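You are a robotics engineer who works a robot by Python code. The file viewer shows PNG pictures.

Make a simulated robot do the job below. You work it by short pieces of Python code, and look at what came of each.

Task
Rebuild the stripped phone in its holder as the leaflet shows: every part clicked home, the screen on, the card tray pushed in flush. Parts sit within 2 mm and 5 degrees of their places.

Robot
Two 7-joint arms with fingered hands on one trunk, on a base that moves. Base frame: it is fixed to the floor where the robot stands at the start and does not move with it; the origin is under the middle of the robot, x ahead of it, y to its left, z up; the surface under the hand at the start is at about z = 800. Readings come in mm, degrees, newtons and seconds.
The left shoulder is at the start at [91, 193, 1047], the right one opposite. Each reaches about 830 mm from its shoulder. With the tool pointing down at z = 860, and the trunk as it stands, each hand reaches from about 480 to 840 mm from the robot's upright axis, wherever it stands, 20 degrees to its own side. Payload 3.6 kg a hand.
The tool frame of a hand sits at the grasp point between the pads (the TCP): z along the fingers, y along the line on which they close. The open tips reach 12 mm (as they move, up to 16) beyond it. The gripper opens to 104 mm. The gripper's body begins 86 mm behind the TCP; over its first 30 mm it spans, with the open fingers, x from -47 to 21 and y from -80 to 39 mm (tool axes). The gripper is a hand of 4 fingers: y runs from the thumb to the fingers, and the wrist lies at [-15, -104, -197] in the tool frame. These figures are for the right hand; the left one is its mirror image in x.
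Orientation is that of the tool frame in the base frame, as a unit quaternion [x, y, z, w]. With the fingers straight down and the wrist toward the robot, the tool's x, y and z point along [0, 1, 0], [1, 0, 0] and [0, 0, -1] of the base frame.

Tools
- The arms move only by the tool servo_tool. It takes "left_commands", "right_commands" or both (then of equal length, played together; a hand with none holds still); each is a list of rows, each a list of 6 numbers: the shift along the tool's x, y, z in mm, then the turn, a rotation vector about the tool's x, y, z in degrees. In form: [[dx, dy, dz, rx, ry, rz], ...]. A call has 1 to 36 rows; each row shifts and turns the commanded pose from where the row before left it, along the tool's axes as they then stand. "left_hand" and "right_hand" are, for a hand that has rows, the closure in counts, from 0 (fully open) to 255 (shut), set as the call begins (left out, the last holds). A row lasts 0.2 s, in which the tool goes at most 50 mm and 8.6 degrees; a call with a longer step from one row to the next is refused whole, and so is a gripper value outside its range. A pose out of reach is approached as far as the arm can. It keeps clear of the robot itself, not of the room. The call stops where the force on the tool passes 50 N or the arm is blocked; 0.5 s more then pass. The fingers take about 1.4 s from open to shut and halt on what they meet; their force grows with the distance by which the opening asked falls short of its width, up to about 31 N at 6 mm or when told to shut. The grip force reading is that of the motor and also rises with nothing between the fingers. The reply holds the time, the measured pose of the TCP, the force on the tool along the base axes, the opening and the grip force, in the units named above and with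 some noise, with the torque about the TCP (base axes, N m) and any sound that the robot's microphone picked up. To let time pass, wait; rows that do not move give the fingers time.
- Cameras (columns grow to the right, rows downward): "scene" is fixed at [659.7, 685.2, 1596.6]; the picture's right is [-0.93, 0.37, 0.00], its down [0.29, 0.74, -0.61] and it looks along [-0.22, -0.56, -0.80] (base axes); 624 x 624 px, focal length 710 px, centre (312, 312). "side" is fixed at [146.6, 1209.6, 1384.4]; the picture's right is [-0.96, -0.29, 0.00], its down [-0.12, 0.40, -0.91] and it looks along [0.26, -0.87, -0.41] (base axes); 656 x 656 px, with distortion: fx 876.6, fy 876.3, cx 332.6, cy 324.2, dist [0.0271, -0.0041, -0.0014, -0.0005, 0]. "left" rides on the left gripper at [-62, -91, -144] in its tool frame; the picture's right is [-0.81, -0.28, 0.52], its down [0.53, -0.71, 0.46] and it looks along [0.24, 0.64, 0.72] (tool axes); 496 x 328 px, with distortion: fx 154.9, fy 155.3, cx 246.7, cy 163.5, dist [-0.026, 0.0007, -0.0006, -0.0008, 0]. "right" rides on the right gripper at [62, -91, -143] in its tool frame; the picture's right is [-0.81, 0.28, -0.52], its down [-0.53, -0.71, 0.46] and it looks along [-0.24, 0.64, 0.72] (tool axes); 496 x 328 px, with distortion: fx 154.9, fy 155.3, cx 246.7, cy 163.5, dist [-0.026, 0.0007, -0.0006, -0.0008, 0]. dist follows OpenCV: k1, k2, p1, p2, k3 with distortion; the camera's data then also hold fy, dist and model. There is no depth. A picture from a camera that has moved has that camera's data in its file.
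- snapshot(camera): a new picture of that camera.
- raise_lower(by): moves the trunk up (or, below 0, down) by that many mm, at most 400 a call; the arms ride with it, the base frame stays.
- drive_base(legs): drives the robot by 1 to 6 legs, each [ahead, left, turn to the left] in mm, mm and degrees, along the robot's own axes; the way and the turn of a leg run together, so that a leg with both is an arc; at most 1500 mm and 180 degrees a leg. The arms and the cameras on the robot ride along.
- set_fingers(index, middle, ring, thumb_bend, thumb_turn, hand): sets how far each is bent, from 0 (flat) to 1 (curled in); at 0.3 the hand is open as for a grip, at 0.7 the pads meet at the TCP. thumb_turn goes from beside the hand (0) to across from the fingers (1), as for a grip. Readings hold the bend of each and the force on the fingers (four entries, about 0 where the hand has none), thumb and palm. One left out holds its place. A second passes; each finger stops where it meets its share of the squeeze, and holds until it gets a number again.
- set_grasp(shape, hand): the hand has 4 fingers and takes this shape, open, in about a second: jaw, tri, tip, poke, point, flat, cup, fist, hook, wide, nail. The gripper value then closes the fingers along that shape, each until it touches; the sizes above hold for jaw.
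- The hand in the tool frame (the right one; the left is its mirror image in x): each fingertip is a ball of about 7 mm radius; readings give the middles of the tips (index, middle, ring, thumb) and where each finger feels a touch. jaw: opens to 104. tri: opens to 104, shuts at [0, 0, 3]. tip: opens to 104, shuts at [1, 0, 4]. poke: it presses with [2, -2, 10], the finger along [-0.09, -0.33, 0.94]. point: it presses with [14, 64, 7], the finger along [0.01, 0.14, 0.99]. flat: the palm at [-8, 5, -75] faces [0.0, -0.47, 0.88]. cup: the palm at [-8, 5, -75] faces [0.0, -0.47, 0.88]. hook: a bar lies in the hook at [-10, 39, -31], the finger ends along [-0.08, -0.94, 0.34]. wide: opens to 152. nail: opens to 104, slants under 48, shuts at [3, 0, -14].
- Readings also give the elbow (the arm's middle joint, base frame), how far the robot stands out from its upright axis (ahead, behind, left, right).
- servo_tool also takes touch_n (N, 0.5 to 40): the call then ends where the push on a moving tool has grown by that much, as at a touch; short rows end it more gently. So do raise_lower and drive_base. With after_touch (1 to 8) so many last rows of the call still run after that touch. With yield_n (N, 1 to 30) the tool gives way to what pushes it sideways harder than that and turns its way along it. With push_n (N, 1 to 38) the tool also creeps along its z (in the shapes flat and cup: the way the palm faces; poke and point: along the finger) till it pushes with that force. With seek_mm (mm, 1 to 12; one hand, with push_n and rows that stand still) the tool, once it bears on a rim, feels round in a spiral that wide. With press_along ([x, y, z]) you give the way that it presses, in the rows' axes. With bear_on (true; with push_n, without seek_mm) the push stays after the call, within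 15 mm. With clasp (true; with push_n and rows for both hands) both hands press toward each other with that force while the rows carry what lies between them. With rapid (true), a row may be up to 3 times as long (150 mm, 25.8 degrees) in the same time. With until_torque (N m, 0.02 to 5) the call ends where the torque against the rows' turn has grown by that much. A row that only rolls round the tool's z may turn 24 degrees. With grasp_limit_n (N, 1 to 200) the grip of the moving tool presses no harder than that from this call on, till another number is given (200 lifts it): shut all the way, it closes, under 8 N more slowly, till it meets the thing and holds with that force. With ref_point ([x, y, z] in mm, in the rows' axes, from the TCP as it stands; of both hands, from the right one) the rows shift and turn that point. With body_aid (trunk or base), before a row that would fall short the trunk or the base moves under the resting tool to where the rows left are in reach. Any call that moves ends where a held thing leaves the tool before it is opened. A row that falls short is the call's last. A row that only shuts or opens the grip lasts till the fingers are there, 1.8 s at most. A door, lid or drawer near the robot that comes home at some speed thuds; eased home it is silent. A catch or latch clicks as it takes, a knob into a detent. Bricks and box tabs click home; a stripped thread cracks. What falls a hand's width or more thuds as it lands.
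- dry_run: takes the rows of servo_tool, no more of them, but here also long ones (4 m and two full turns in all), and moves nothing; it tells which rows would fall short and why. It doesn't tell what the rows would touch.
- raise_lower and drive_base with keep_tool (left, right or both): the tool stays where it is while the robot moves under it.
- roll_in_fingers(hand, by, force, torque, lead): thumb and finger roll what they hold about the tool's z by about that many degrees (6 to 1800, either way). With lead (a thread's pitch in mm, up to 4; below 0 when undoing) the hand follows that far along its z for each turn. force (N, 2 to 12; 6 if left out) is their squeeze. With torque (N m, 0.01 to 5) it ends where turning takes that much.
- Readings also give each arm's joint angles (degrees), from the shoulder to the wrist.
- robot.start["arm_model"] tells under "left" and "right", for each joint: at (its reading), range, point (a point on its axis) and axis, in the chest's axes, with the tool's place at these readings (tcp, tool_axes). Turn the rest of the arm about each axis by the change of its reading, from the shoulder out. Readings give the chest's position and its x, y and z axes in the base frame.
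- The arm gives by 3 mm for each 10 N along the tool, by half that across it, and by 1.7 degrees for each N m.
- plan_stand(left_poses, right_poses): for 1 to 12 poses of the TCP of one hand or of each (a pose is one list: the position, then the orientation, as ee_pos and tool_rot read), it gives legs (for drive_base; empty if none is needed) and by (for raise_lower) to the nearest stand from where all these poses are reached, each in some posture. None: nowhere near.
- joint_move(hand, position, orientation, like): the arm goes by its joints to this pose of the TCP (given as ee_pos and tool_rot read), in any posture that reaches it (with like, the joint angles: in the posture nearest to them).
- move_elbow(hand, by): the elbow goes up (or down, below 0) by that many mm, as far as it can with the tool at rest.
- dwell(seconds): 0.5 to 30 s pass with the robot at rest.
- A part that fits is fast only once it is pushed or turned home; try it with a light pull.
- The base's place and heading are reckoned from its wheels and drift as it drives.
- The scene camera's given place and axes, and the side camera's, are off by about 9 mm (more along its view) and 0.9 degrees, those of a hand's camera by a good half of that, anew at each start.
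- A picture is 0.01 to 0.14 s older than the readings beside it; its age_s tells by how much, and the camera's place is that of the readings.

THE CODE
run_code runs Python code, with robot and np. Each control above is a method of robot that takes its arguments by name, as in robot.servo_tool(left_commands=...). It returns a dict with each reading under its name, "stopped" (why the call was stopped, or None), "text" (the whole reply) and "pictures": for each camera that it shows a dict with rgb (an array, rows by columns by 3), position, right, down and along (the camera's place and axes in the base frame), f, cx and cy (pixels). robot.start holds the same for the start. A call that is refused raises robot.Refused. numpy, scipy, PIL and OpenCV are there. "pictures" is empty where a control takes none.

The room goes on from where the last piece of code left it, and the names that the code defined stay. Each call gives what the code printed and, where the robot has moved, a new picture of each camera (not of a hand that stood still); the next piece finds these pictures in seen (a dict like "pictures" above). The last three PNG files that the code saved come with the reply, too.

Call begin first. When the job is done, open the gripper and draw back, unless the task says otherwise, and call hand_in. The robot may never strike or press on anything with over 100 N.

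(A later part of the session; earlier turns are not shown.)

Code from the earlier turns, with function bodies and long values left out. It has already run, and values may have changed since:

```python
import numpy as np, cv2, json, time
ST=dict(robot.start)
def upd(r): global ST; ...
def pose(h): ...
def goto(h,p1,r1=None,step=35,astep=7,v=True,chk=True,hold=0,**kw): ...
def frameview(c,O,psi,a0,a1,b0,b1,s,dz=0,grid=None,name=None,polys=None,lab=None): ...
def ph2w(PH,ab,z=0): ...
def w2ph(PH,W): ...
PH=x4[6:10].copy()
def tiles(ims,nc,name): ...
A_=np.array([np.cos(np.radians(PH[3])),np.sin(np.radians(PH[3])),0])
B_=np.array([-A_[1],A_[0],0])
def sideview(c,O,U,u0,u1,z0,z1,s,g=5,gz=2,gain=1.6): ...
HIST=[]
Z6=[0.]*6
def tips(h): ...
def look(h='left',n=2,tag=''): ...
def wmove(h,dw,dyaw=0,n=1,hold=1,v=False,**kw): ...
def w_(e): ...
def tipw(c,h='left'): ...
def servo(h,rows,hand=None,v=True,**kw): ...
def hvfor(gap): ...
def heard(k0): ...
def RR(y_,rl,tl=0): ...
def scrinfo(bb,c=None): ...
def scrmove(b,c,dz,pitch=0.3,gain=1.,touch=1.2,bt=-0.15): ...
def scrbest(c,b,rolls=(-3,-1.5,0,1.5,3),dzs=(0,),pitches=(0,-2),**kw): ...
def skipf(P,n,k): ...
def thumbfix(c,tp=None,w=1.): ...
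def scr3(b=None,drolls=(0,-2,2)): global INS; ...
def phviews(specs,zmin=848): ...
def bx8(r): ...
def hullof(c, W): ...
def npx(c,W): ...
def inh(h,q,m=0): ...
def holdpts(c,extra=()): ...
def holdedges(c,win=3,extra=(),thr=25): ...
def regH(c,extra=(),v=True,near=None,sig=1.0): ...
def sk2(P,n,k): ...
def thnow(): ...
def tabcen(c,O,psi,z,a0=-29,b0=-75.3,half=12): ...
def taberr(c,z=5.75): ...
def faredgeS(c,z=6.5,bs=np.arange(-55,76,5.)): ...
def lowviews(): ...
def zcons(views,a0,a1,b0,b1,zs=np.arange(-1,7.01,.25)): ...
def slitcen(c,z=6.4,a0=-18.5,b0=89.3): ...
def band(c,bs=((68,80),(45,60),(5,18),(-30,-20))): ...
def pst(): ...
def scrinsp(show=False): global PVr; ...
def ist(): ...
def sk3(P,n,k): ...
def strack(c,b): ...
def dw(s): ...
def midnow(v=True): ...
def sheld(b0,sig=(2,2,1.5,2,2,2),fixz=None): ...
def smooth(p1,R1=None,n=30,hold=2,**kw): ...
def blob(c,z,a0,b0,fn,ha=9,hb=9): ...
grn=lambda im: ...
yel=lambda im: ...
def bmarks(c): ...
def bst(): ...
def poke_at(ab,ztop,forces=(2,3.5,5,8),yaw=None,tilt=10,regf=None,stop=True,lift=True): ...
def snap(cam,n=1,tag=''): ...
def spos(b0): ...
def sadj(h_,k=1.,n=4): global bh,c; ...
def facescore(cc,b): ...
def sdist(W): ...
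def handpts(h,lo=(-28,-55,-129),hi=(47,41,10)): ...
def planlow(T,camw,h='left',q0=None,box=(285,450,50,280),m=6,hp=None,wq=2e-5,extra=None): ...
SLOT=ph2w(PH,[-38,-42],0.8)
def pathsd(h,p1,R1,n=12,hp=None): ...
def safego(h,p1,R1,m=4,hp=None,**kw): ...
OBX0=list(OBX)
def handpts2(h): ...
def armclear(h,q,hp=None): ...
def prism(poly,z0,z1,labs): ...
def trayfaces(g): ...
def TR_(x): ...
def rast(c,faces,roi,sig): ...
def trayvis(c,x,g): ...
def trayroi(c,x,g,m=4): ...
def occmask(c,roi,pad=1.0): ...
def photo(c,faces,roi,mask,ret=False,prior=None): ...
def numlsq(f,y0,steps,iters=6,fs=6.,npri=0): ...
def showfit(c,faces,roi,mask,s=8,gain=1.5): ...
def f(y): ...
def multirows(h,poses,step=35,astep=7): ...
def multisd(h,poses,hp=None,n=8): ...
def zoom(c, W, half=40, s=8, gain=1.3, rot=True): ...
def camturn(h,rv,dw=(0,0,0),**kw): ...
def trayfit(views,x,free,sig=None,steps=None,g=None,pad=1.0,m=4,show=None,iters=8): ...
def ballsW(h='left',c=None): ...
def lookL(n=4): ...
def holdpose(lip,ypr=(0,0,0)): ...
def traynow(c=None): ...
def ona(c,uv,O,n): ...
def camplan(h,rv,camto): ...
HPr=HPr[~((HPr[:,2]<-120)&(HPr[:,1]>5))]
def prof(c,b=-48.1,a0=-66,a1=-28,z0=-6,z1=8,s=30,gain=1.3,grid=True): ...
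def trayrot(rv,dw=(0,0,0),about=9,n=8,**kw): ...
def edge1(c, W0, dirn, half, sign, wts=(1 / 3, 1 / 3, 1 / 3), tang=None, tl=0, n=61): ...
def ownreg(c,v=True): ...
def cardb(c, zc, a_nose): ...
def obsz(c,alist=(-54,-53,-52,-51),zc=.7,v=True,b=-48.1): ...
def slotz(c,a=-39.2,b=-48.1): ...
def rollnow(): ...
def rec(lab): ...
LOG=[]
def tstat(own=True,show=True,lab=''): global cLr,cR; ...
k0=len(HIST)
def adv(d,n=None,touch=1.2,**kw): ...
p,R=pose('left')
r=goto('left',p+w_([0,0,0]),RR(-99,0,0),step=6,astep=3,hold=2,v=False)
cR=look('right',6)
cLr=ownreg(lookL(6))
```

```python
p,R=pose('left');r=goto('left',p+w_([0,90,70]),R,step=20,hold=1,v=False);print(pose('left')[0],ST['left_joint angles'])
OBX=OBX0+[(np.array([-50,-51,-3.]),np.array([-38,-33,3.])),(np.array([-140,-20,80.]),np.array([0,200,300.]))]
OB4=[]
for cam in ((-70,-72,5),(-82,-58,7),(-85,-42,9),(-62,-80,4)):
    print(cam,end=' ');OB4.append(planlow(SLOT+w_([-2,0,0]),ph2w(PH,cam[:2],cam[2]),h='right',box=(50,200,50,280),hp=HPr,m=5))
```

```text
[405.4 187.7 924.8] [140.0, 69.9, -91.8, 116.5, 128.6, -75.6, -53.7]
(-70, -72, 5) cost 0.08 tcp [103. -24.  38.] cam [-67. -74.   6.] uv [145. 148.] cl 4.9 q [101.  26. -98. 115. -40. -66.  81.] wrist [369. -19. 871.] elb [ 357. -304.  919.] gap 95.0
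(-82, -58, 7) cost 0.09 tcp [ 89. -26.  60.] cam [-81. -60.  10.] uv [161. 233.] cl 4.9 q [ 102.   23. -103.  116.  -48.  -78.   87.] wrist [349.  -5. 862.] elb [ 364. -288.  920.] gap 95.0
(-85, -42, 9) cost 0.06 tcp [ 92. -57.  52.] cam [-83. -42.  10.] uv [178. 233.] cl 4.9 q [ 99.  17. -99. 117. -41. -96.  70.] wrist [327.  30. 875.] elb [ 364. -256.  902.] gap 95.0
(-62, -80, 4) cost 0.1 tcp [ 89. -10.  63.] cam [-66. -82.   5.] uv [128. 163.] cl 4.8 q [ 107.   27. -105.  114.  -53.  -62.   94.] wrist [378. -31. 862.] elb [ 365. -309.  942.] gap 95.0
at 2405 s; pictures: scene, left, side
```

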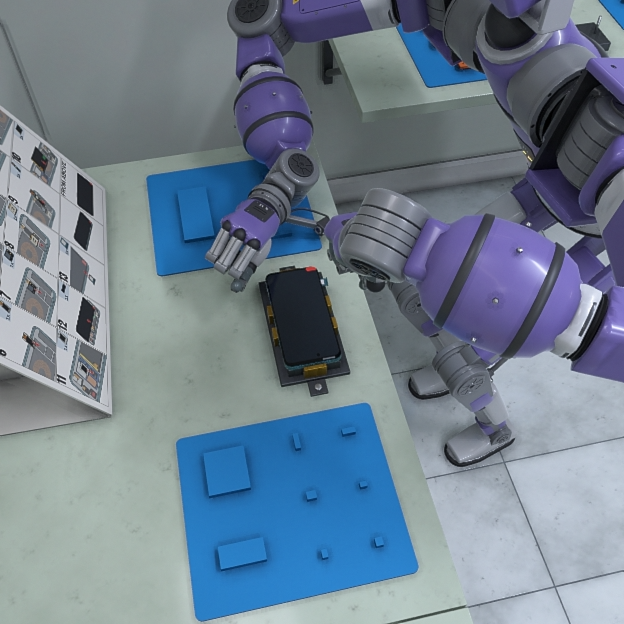

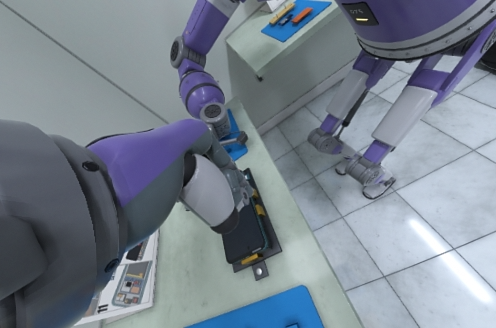

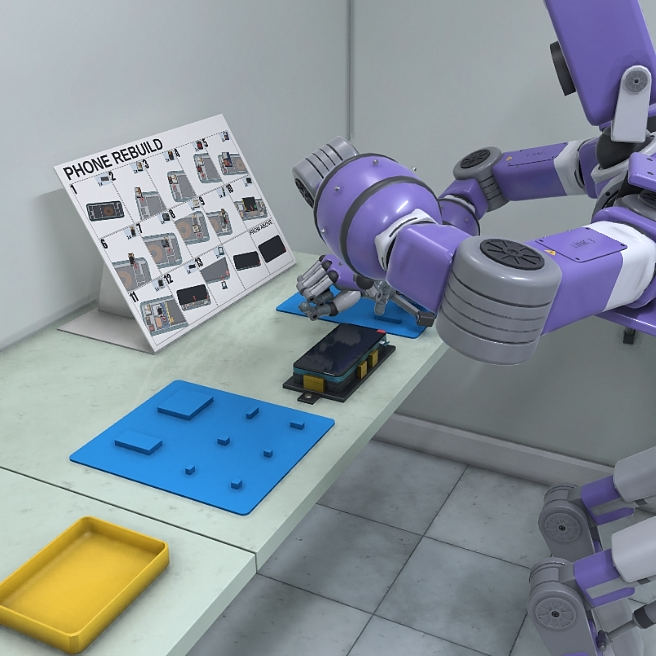

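```python
OBSIDE=pose('right');p,R=OBSIDE
WP=[(p+w_([-12,0,18]),R),(OB4[1][0]+w_([-3,0,10]),OB4[1][1]),(OB4[1][0],OB4[1][1]),(OB4[2][0],OB4[2][1])]
multisd('right',WP,HPr);print(robot.dry_run(right_commands=multirows('right',WP))['text'][:200])
FVW=[]
for i,w in enumerate(WP):
    r=goto('right',*w,step=5,astep=2,hold=2,touch_n=4,v=False)
    if r['stopped']: break
    if i>=1: FVW.append(look('right',8));print(w2ph(PH,FVW[-1]['position']))
tiles([sideview(c,ph2w(PH,[-38,0]),B_,-56,-28,-9,7,32,gz=1,gain=1.8) for c in FVW],2,'a.png')
```

```text
min hand/cam/arm [-0.7  7.4 -0.6] ikerr 0.0 q [ 110.   36. -105.  119.  -43.  -49.   97.]
  min hand/cam/arm [-0.6 21.2 11.8] ikerr 0.0 q [ 102.   23. -101.  118.  -47.  -78.   85.]
  min hand/cam/arm [ 4.9 15.5  3.8] ikerr 0.0 q [ 102.   23. -102.  116.  -48.  -77.   87.]
  min hand/cam/arm [ 0.3 15.5  3.8] ikerr 0.0 q [ 99.  17. -99. 117. -40. -96.  70.]
every row is in reach
right fingertips at the last pose, as now bent (base frame): [[494.0, 70.0, 894.0], [495.0, 55.0, 897.0], [489.0, 40.0, 903.0], [539.0, 86.0, 893.0]]
[-84.79 -53.37  21.62]
[-80.73 -53.9    8.97]
[-80.25 -38.97   9.14]
at 2415 s; pictures: scene, right, side, a.png
```

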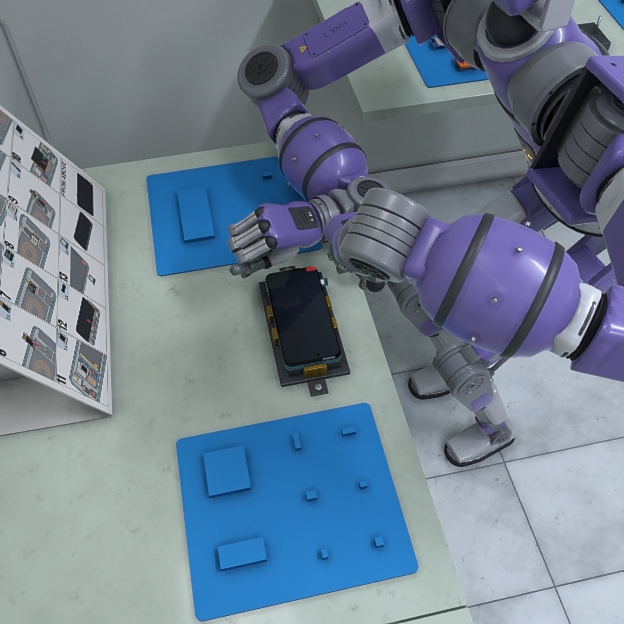

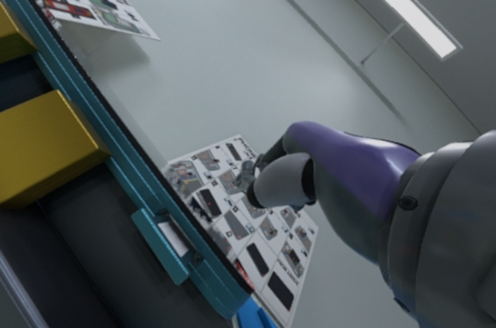

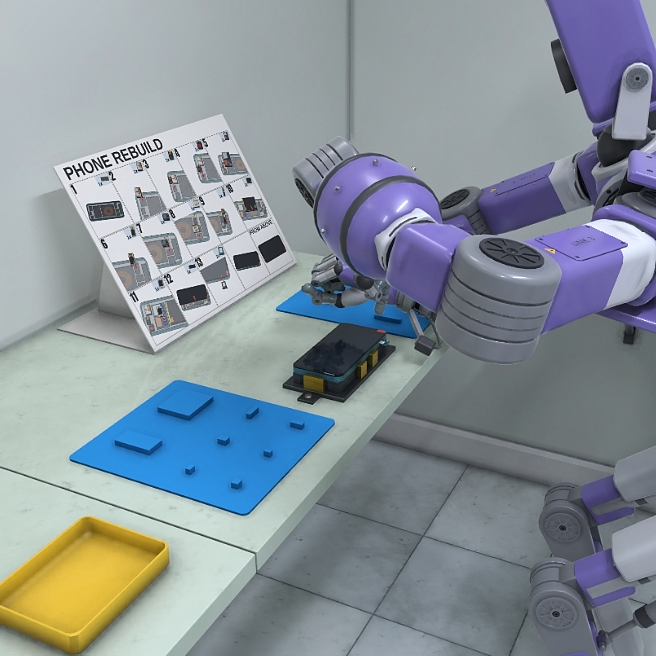

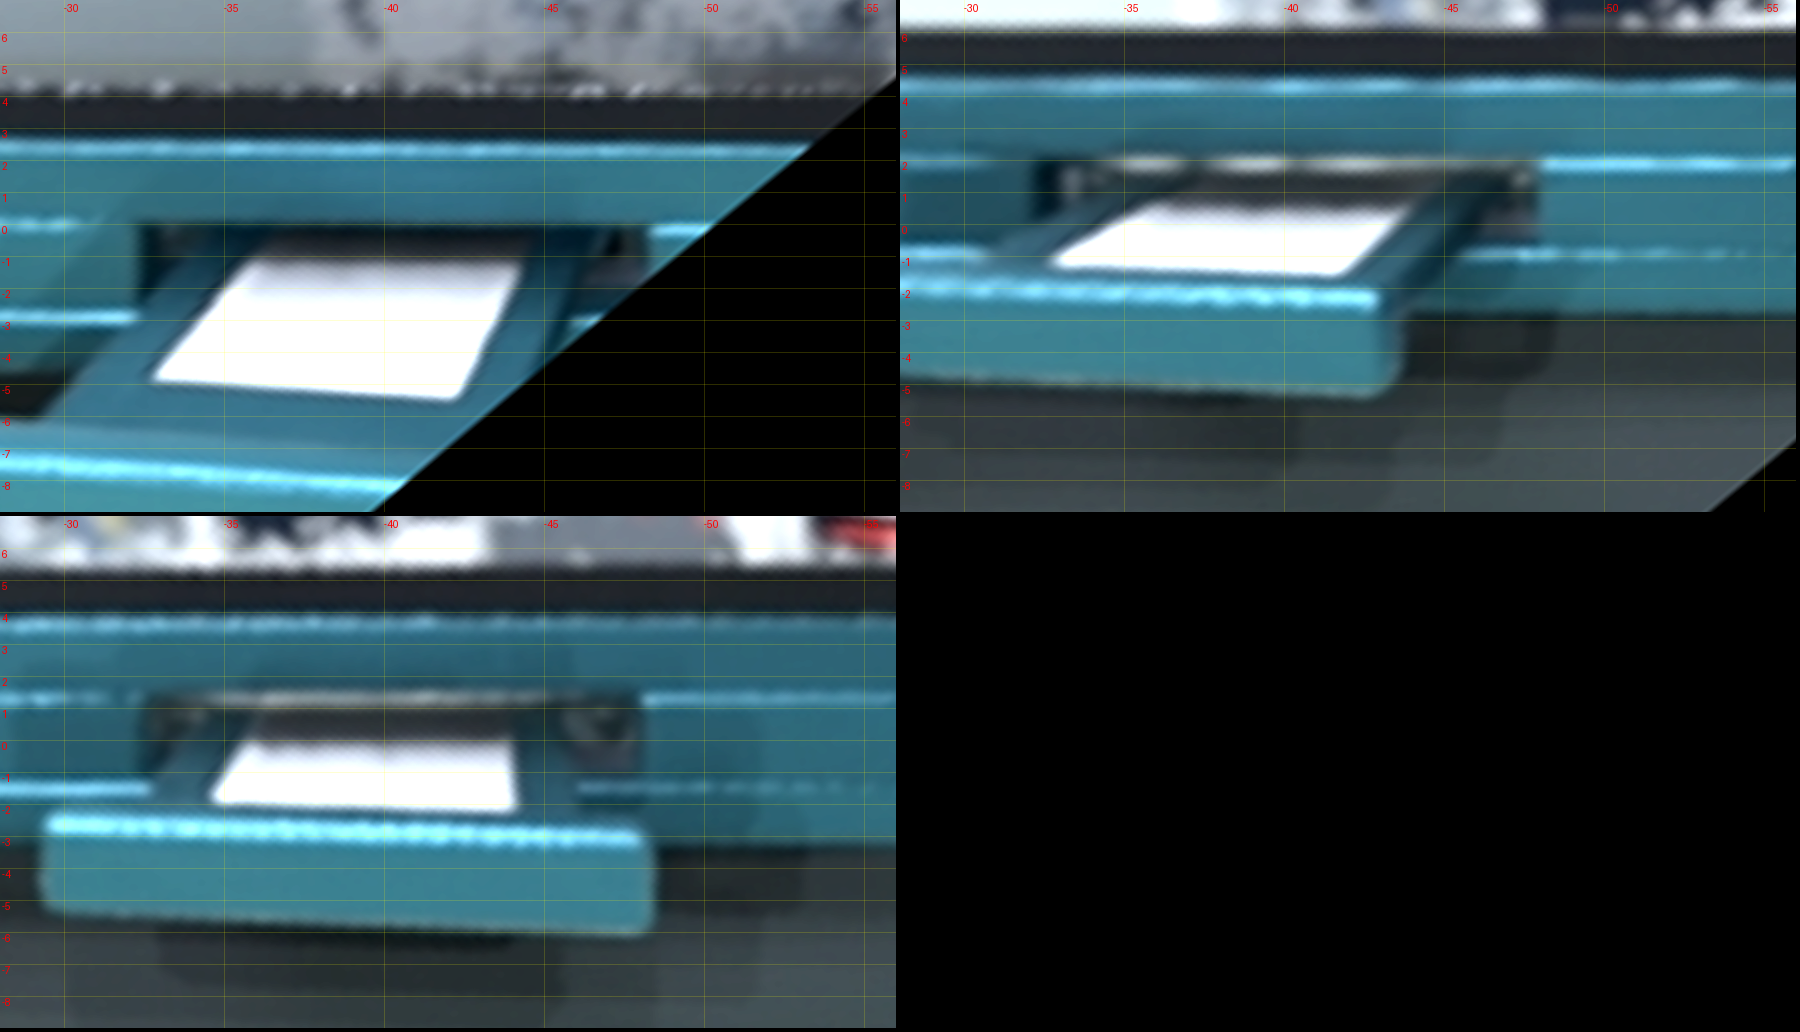

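```python
for w in [WP[1],WP[0],(OBSIDE[0]+w_([-1,-2,.5]),OBSIDE[1])]:
    r=goto('right',*w,step=6,astep=2.5,hold=1,touch_n=4,v=False)
    if r['stopped']: raise RuntimeError
r=servo('right',[Z6]*2,v=False)
Rk=RR(-99,0,0);tp=np.array([-3,-1.2,3.3]);tpr=np.array(ST['left_fingertips'][0]);print(tpr,ST['left_bend'])
r=servo('left',[Z6]*3,hand=255,v=False);tpr=np.array(ST['left_fingertips'][0]);print(tpr,ST['left_bend'])
pk_=ph2w(PH,[-66,-42],0)-Rk.apply(tpr)
goto('left',pk_+[0,0,40],Rk,step=15,v=False);r=goto('left',pk_+[0,0,2],Rk,step=5,hold=2,touch_n=3)
def pstat(show=True):
    global cR,cLr
    cR=look('right',5);cLr=ownreg(lookL(5),v=False);print('tip',w2ph(PH,tipw(cLr)),'raw',w2ph(PH,pose('left')[0]+pose('left')[1].apply(ST['left_fingertips'][0])),'F',np.round(w2ph(PH,PH[:3]+np.array(ST['left_mean force'])),2),ST['left_finger forces'][0],ST.get('left_touch'))
    LOG.append(prof(cR,a0=-64,a1=-34,z0=-7,z1=8,s=29,gain=1.6))
    if show: tiles(LOG[-4:],2,'a.png')
LOG=[];pstat();print(w2ph(PH,cR['position']))
```

```text
[-1.9  0.   3.3] [0.71, 0.93, 0.95, 1.0, 1.0]
[-1.9  0.   3.3] [0.71, 0.93, 0.95, 1.0, 1.0]
t=2426.6 pos=[397.6, 95.3, 830.2] F=[0.1, -0.1, -0.1] w=0.0 gf=0.0 meanF=[0.29, -0.15, 0.07]
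tip [-65.27 -43.84   0.45] raw [-65.6  -43.44   1.22] F [ 0.31 -0.1   0.07] 0.0 None
[ -51.07 -127.41    1.13]
at 2427 s; pictures: scene, right, left, side, a.png
```

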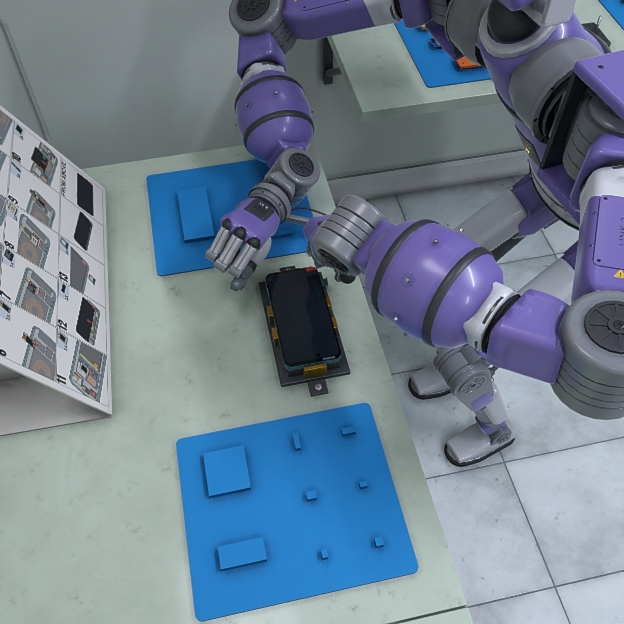

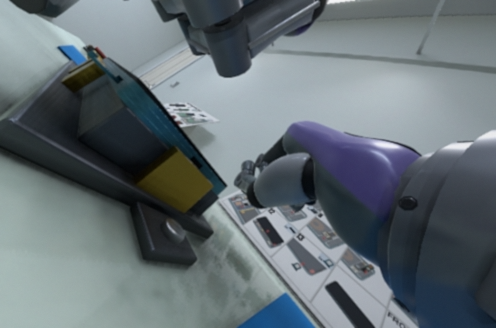

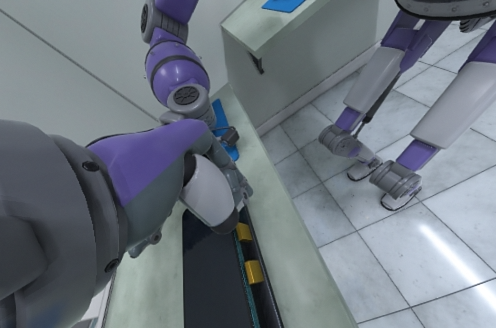

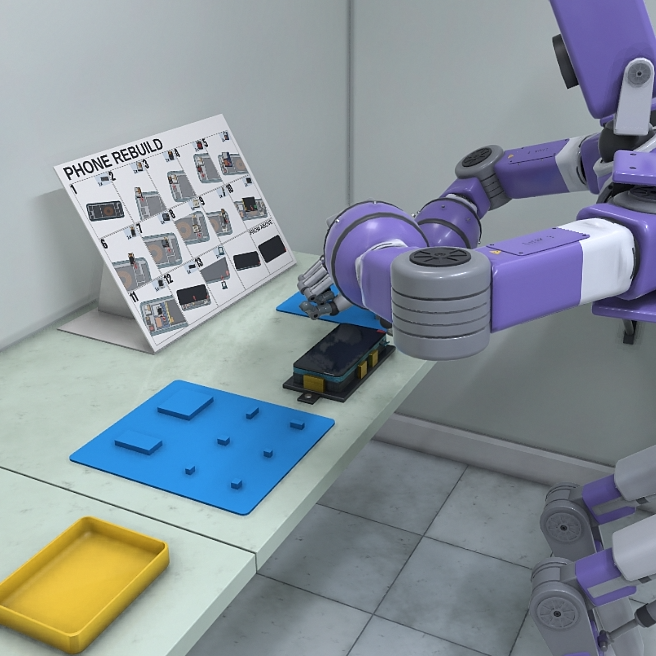

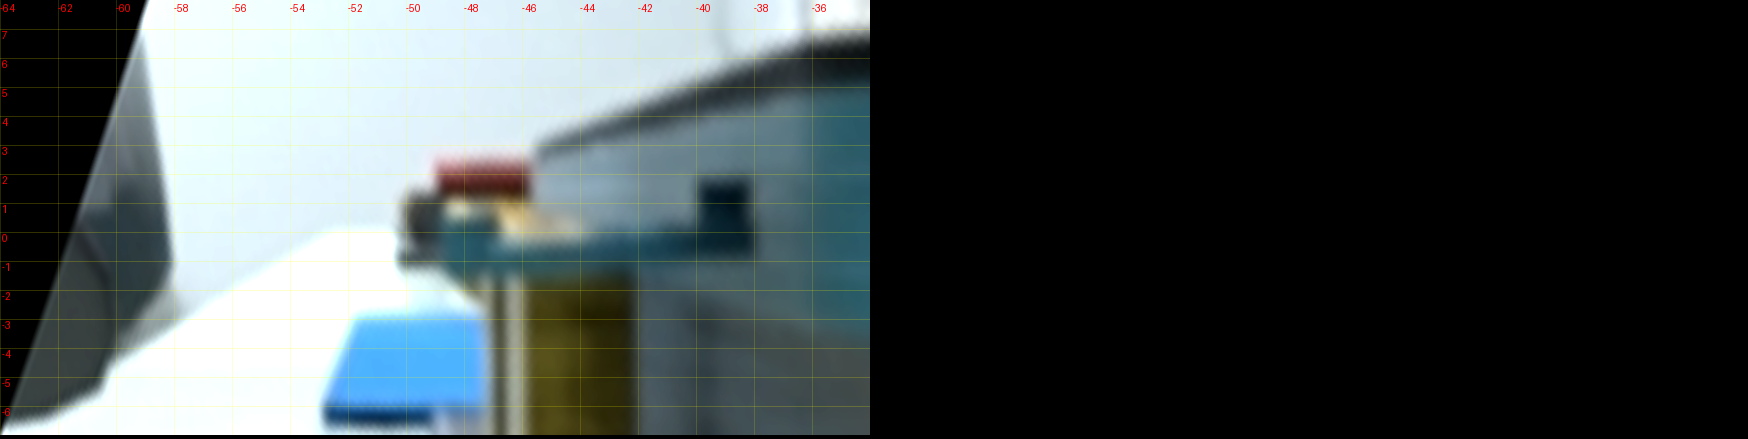

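```python
k0=len(HIST)
r=adv([8,.8,0],n=10,touch=1.2);pstat()
r=adv([4,0,.4],touch=2.0);print(r['stopped']);pstat();print(heard(k0))
```

```text
moved [9.34 0.47 0.8 ] F [-0.2  0.2  0.5]
tip [-56.73 -43.41   1.27] raw [-56.26 -42.97   2.02] F [-0.19 -0.03 -0.39] 0.0 None
moved [ 3.22 -0.5  -0.8 ] F [-0.5  0.7 -0.7]
None
tip [-52.27 -43.51   0.69] raw [-53.04 -43.47   1.22] F [-0.05 -0.05 -0.07] 0.0 None
[]
at 2433 s; pictures: scene, left, side, a.png
```

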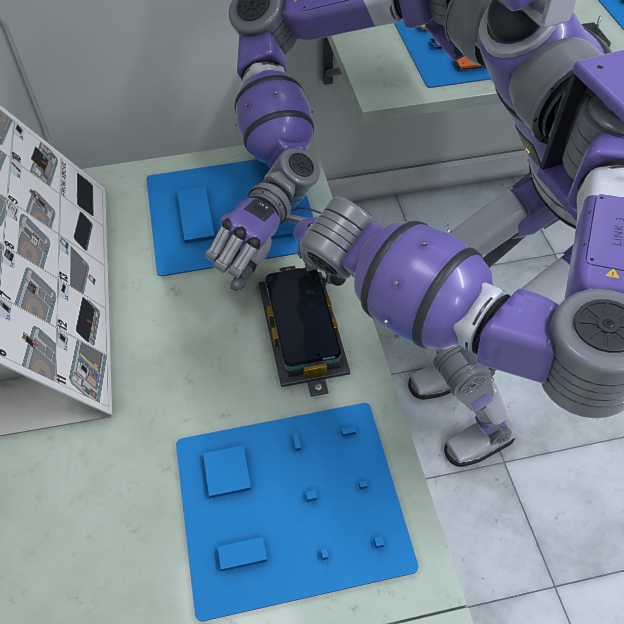

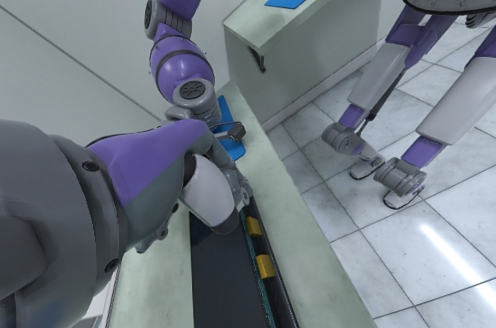

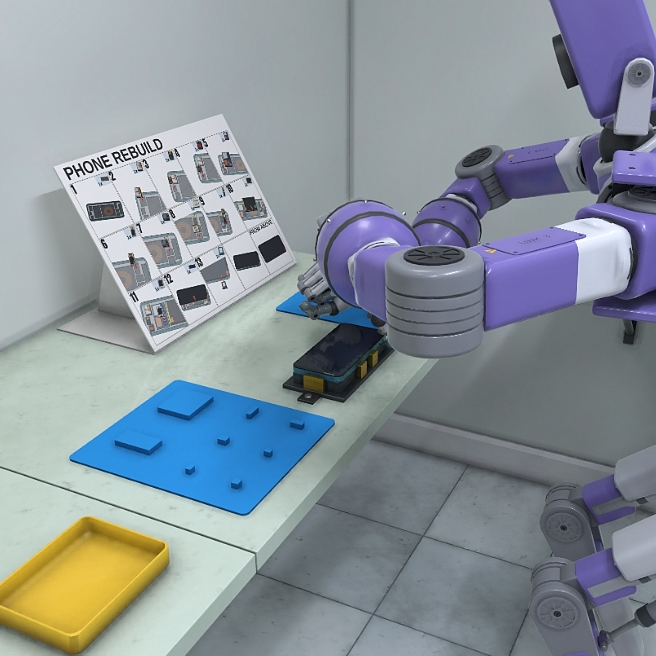

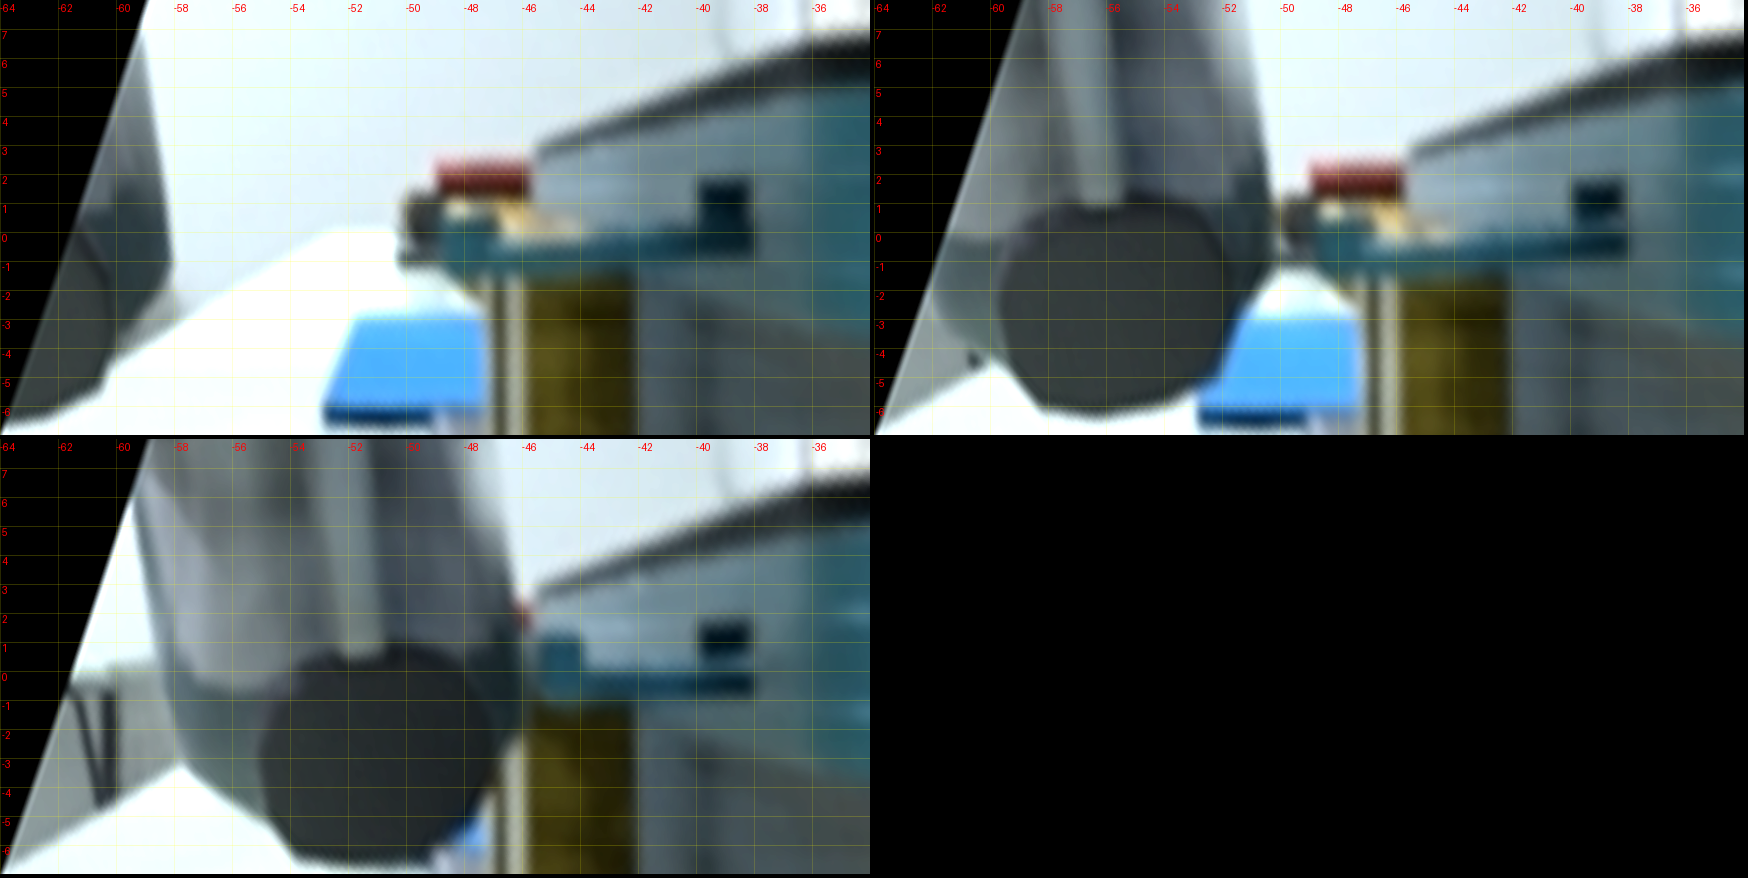

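```python
r=adv([4,.4,.6],touch=2.0);print(r['stopped']);pstat();print(heard(k0))
tiles([prof(cR,a0=-50,a1=-34,z0=-4,z1=5,s=60,gain=2.0)],1,'b.png')
```

```text
moved [4.01 0.23 0.8 ] F [ 0.1 -0.1 -0.2]
None
tip [-49.03 -43.13   1.44] raw [-49.03 -43.24   2.02] F [ 0.3   0.08 -0.17] 0.0 None
[]
at 2437 s; pictures: scene, left, side, a.png, b.png
```

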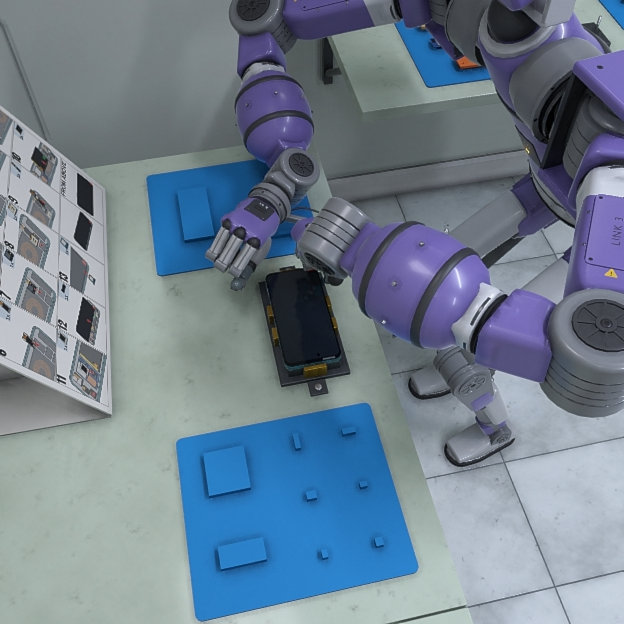

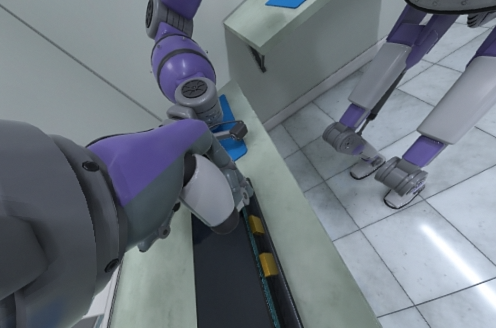

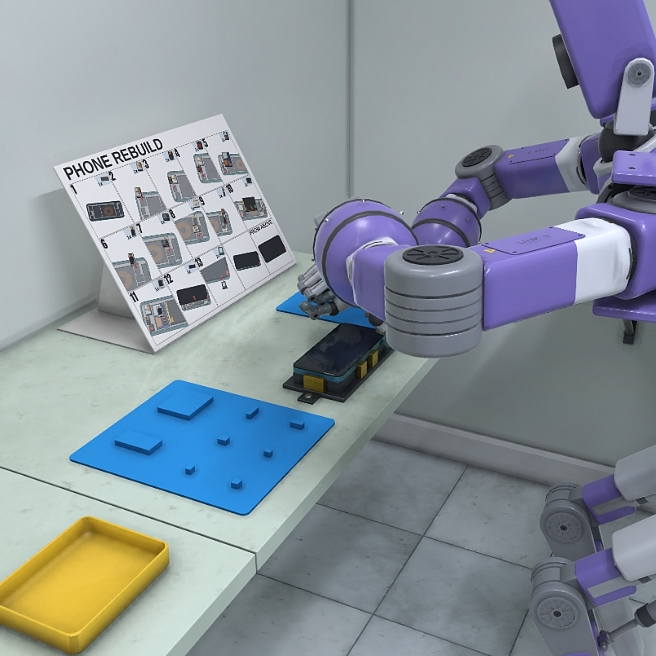

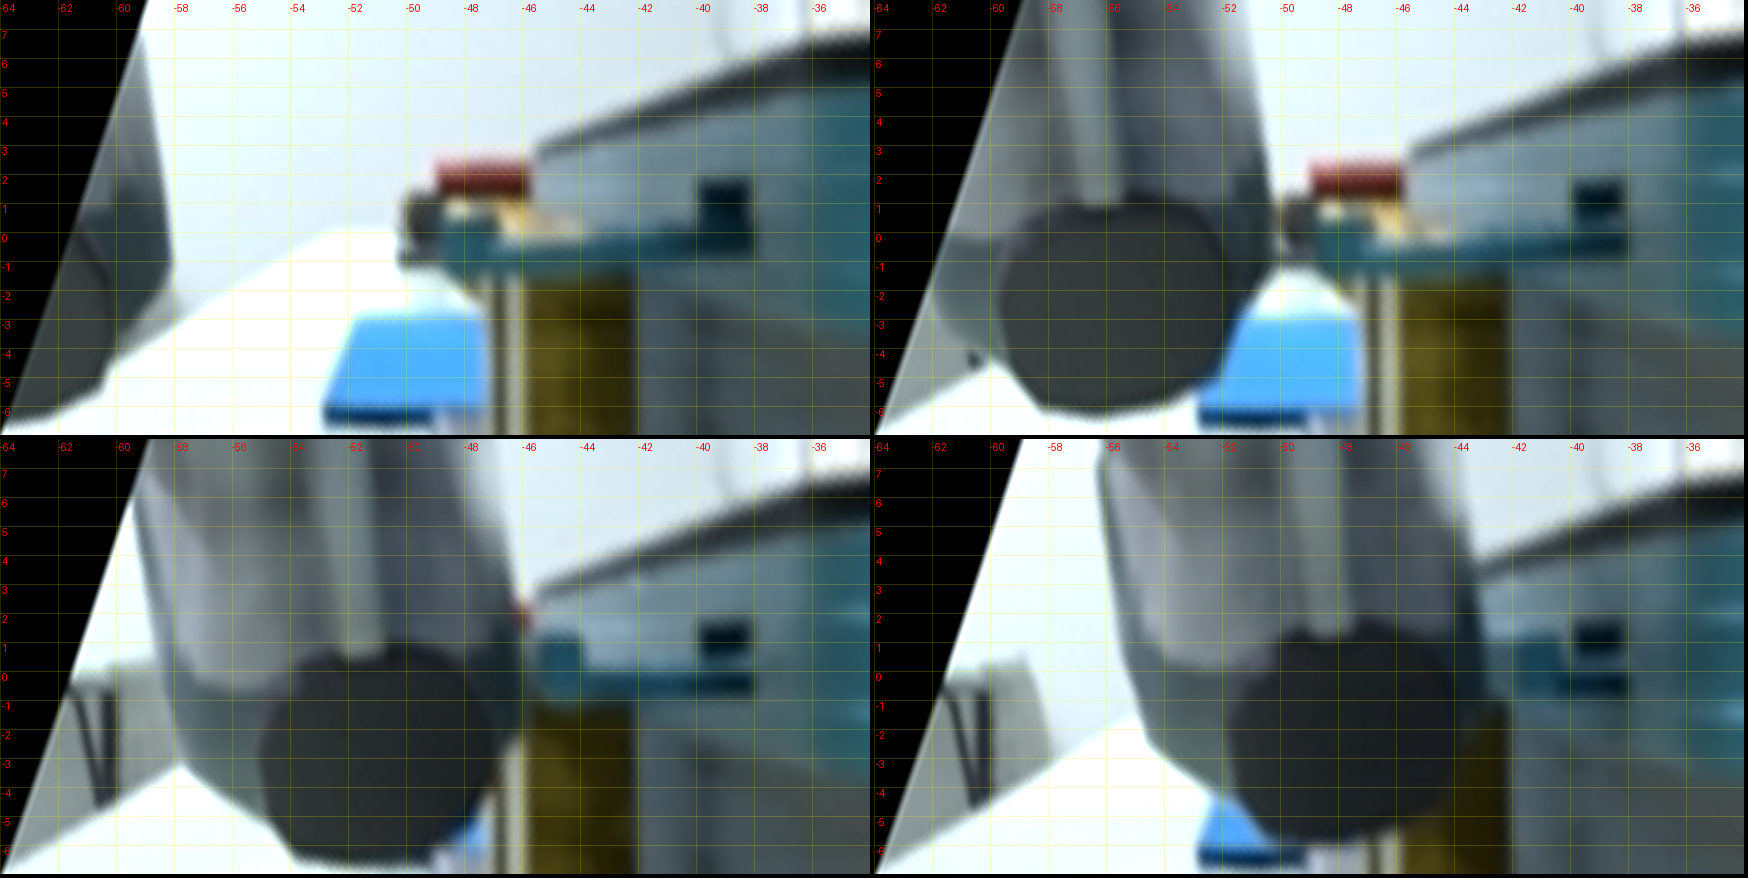

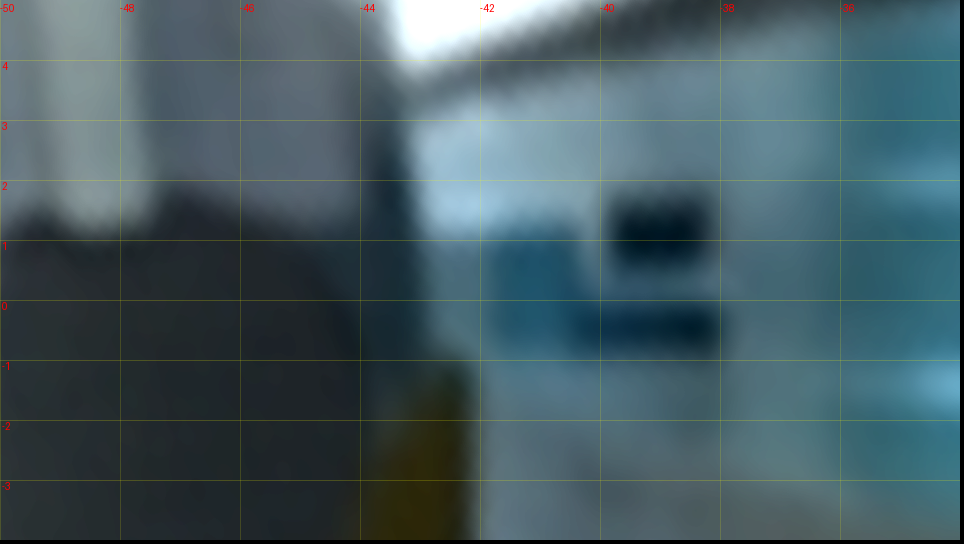

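```python
r=adv([5,.2,.6],touch=2.5);print(r['stopped']);pstat();print(heard(k0))
tiles([prof(cR,a0=-50,a1=-34,z0=-4,z1=5,s=60,gain=2.0)],1,'b.png')
```

```text
moved [ 6.1   0.46 -0.1 ] F [-1.6  0.9  0.6]
None
tip [-42.85 -44.29   0.14] raw [-42.93 -42.78   1.92] F [-0.74  0.28 -0.04] 0.9 [[4.6, 0.4, 3.3], None, None, None]
[]
at 2441 s; pictures: scene, left, side, a.png, b.png
```

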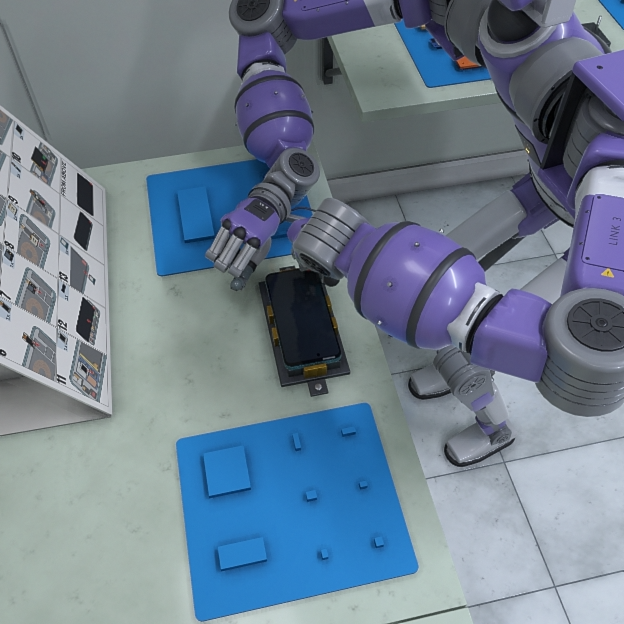

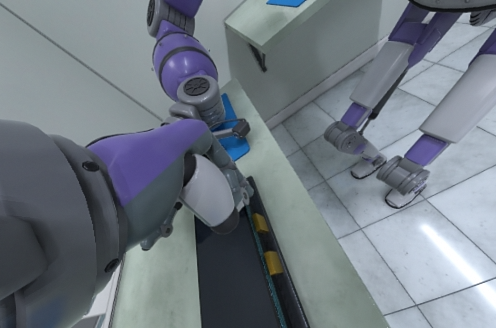

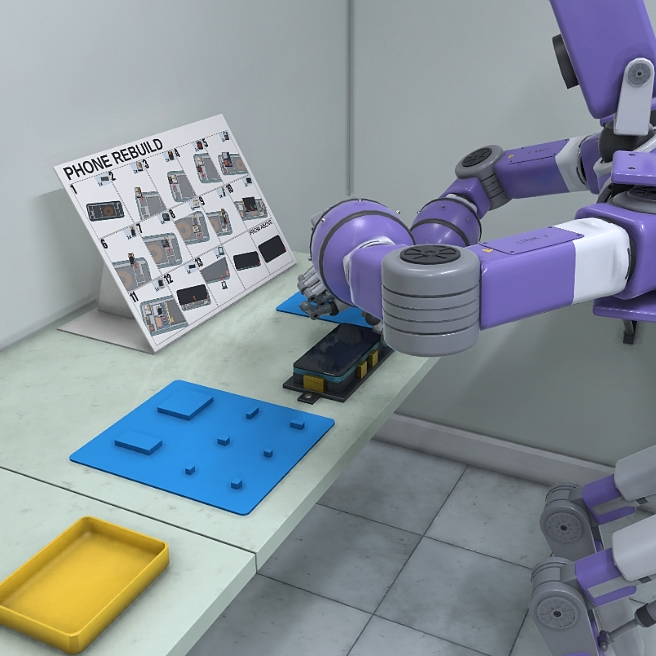

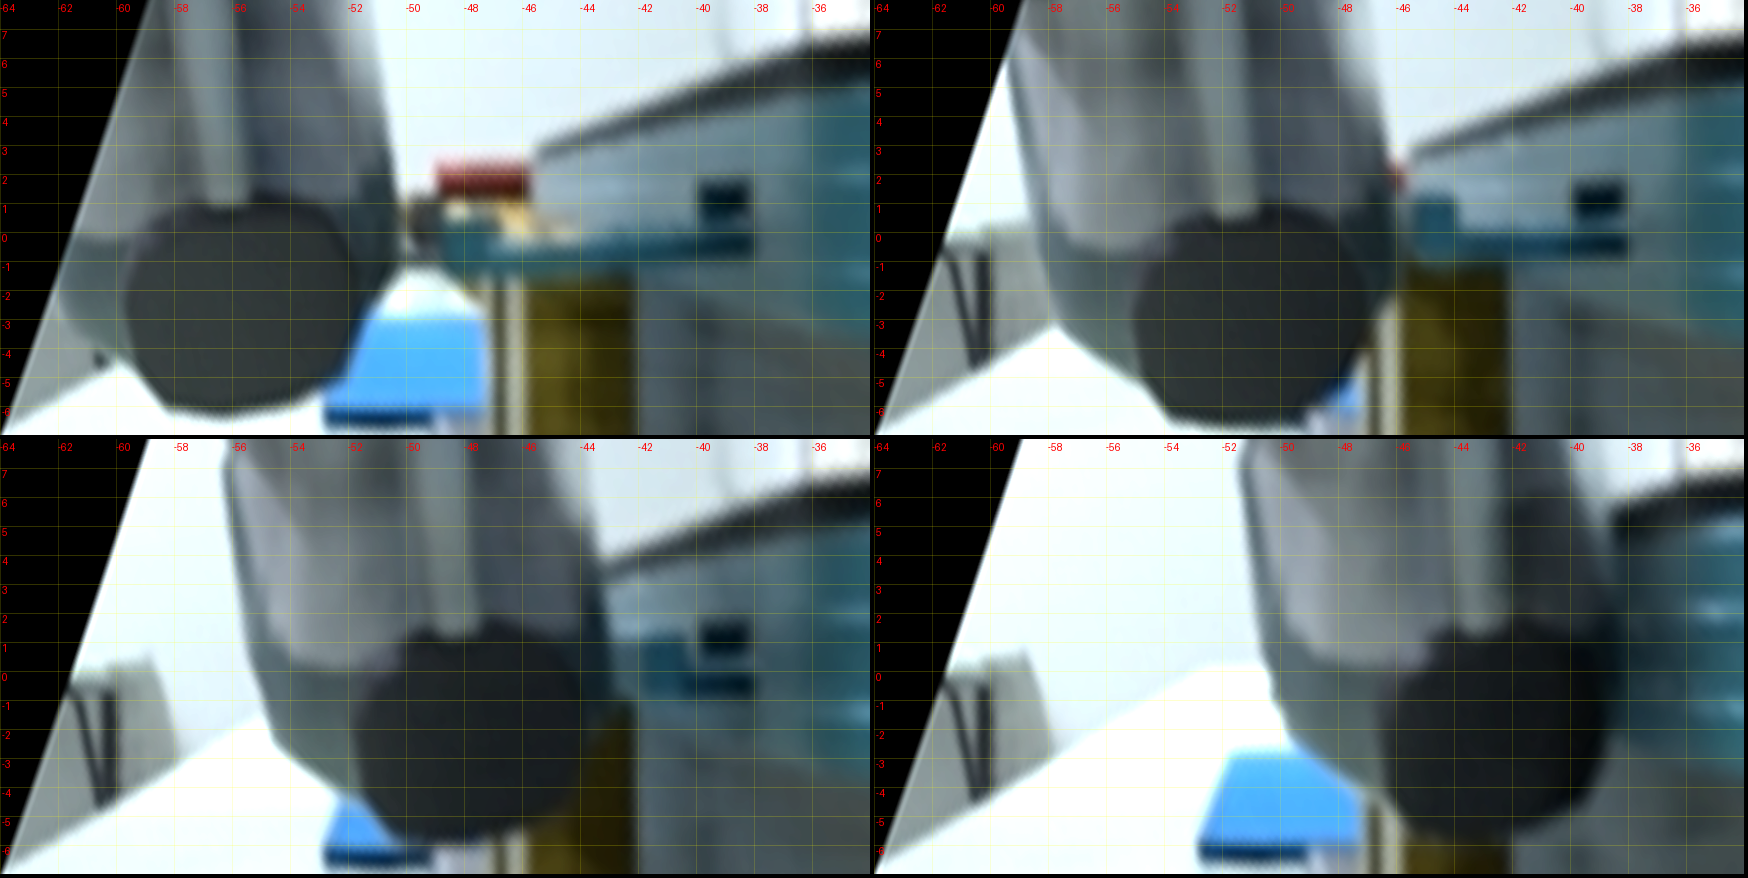

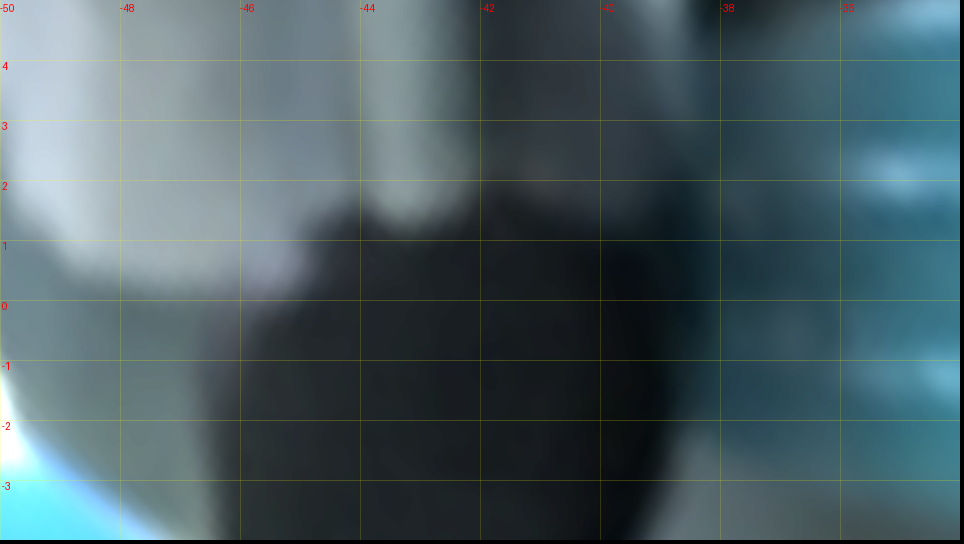

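```python
al=[float(v) for v in pose('left')[1].inv().apply(A_)]
for f_ in (1.6,2.4,3.2,4.2,5.5):
    r=servo('left',[Z6]*5,push_n=f_,press_along=al,v=False);print(f_,np.round(w2ph(PH,PH[:3]+np.array(r['left_mean force'])),2),r['left_finger forces'][0],r.get('left_touch'),w2ph(PH,pose('left')[0]),r.get('heard'))
    if heard(k0): break
pstat()
```

```text
1.6 [-0.99  0.18 -0.11] 1.2 [[3.8, 2.9, 3.8], None, None, None] [-41.47 -42.64   4.23] None
2.4 [-1.39 -0.06  0.17] 3.0 [[3.0, 1.8, 2.4], None, None, None] [-40.32 -41.55   6.23] None
3.2 [-2.33 -0.37  0.07] 1.5 [[1.8, -6.1, -0.3], None, None, None] [-39.85 -41.98   5.03] None
4.2 [-2.92 -0.81  0.08] 5.3 [[0.9, -6.8, 2.5], None, None, None] [-39.58 -43.05   4.73] None
5.5 [-6.07 -0.06  0.6 ] 6.2 [[3.0, -4.8, 2.1], None, None, None] [-39.66 -42.55   4.73] None
tip [-41.98 -37.23   4.99] raw [-43.18 -35.67   6.32] F [-6.07 -0.06  0.6 ] 6.2 [[3.0, -4.8, 2.1], None, None, None]
at 2448 s; pictures: scene, side, a.png
```

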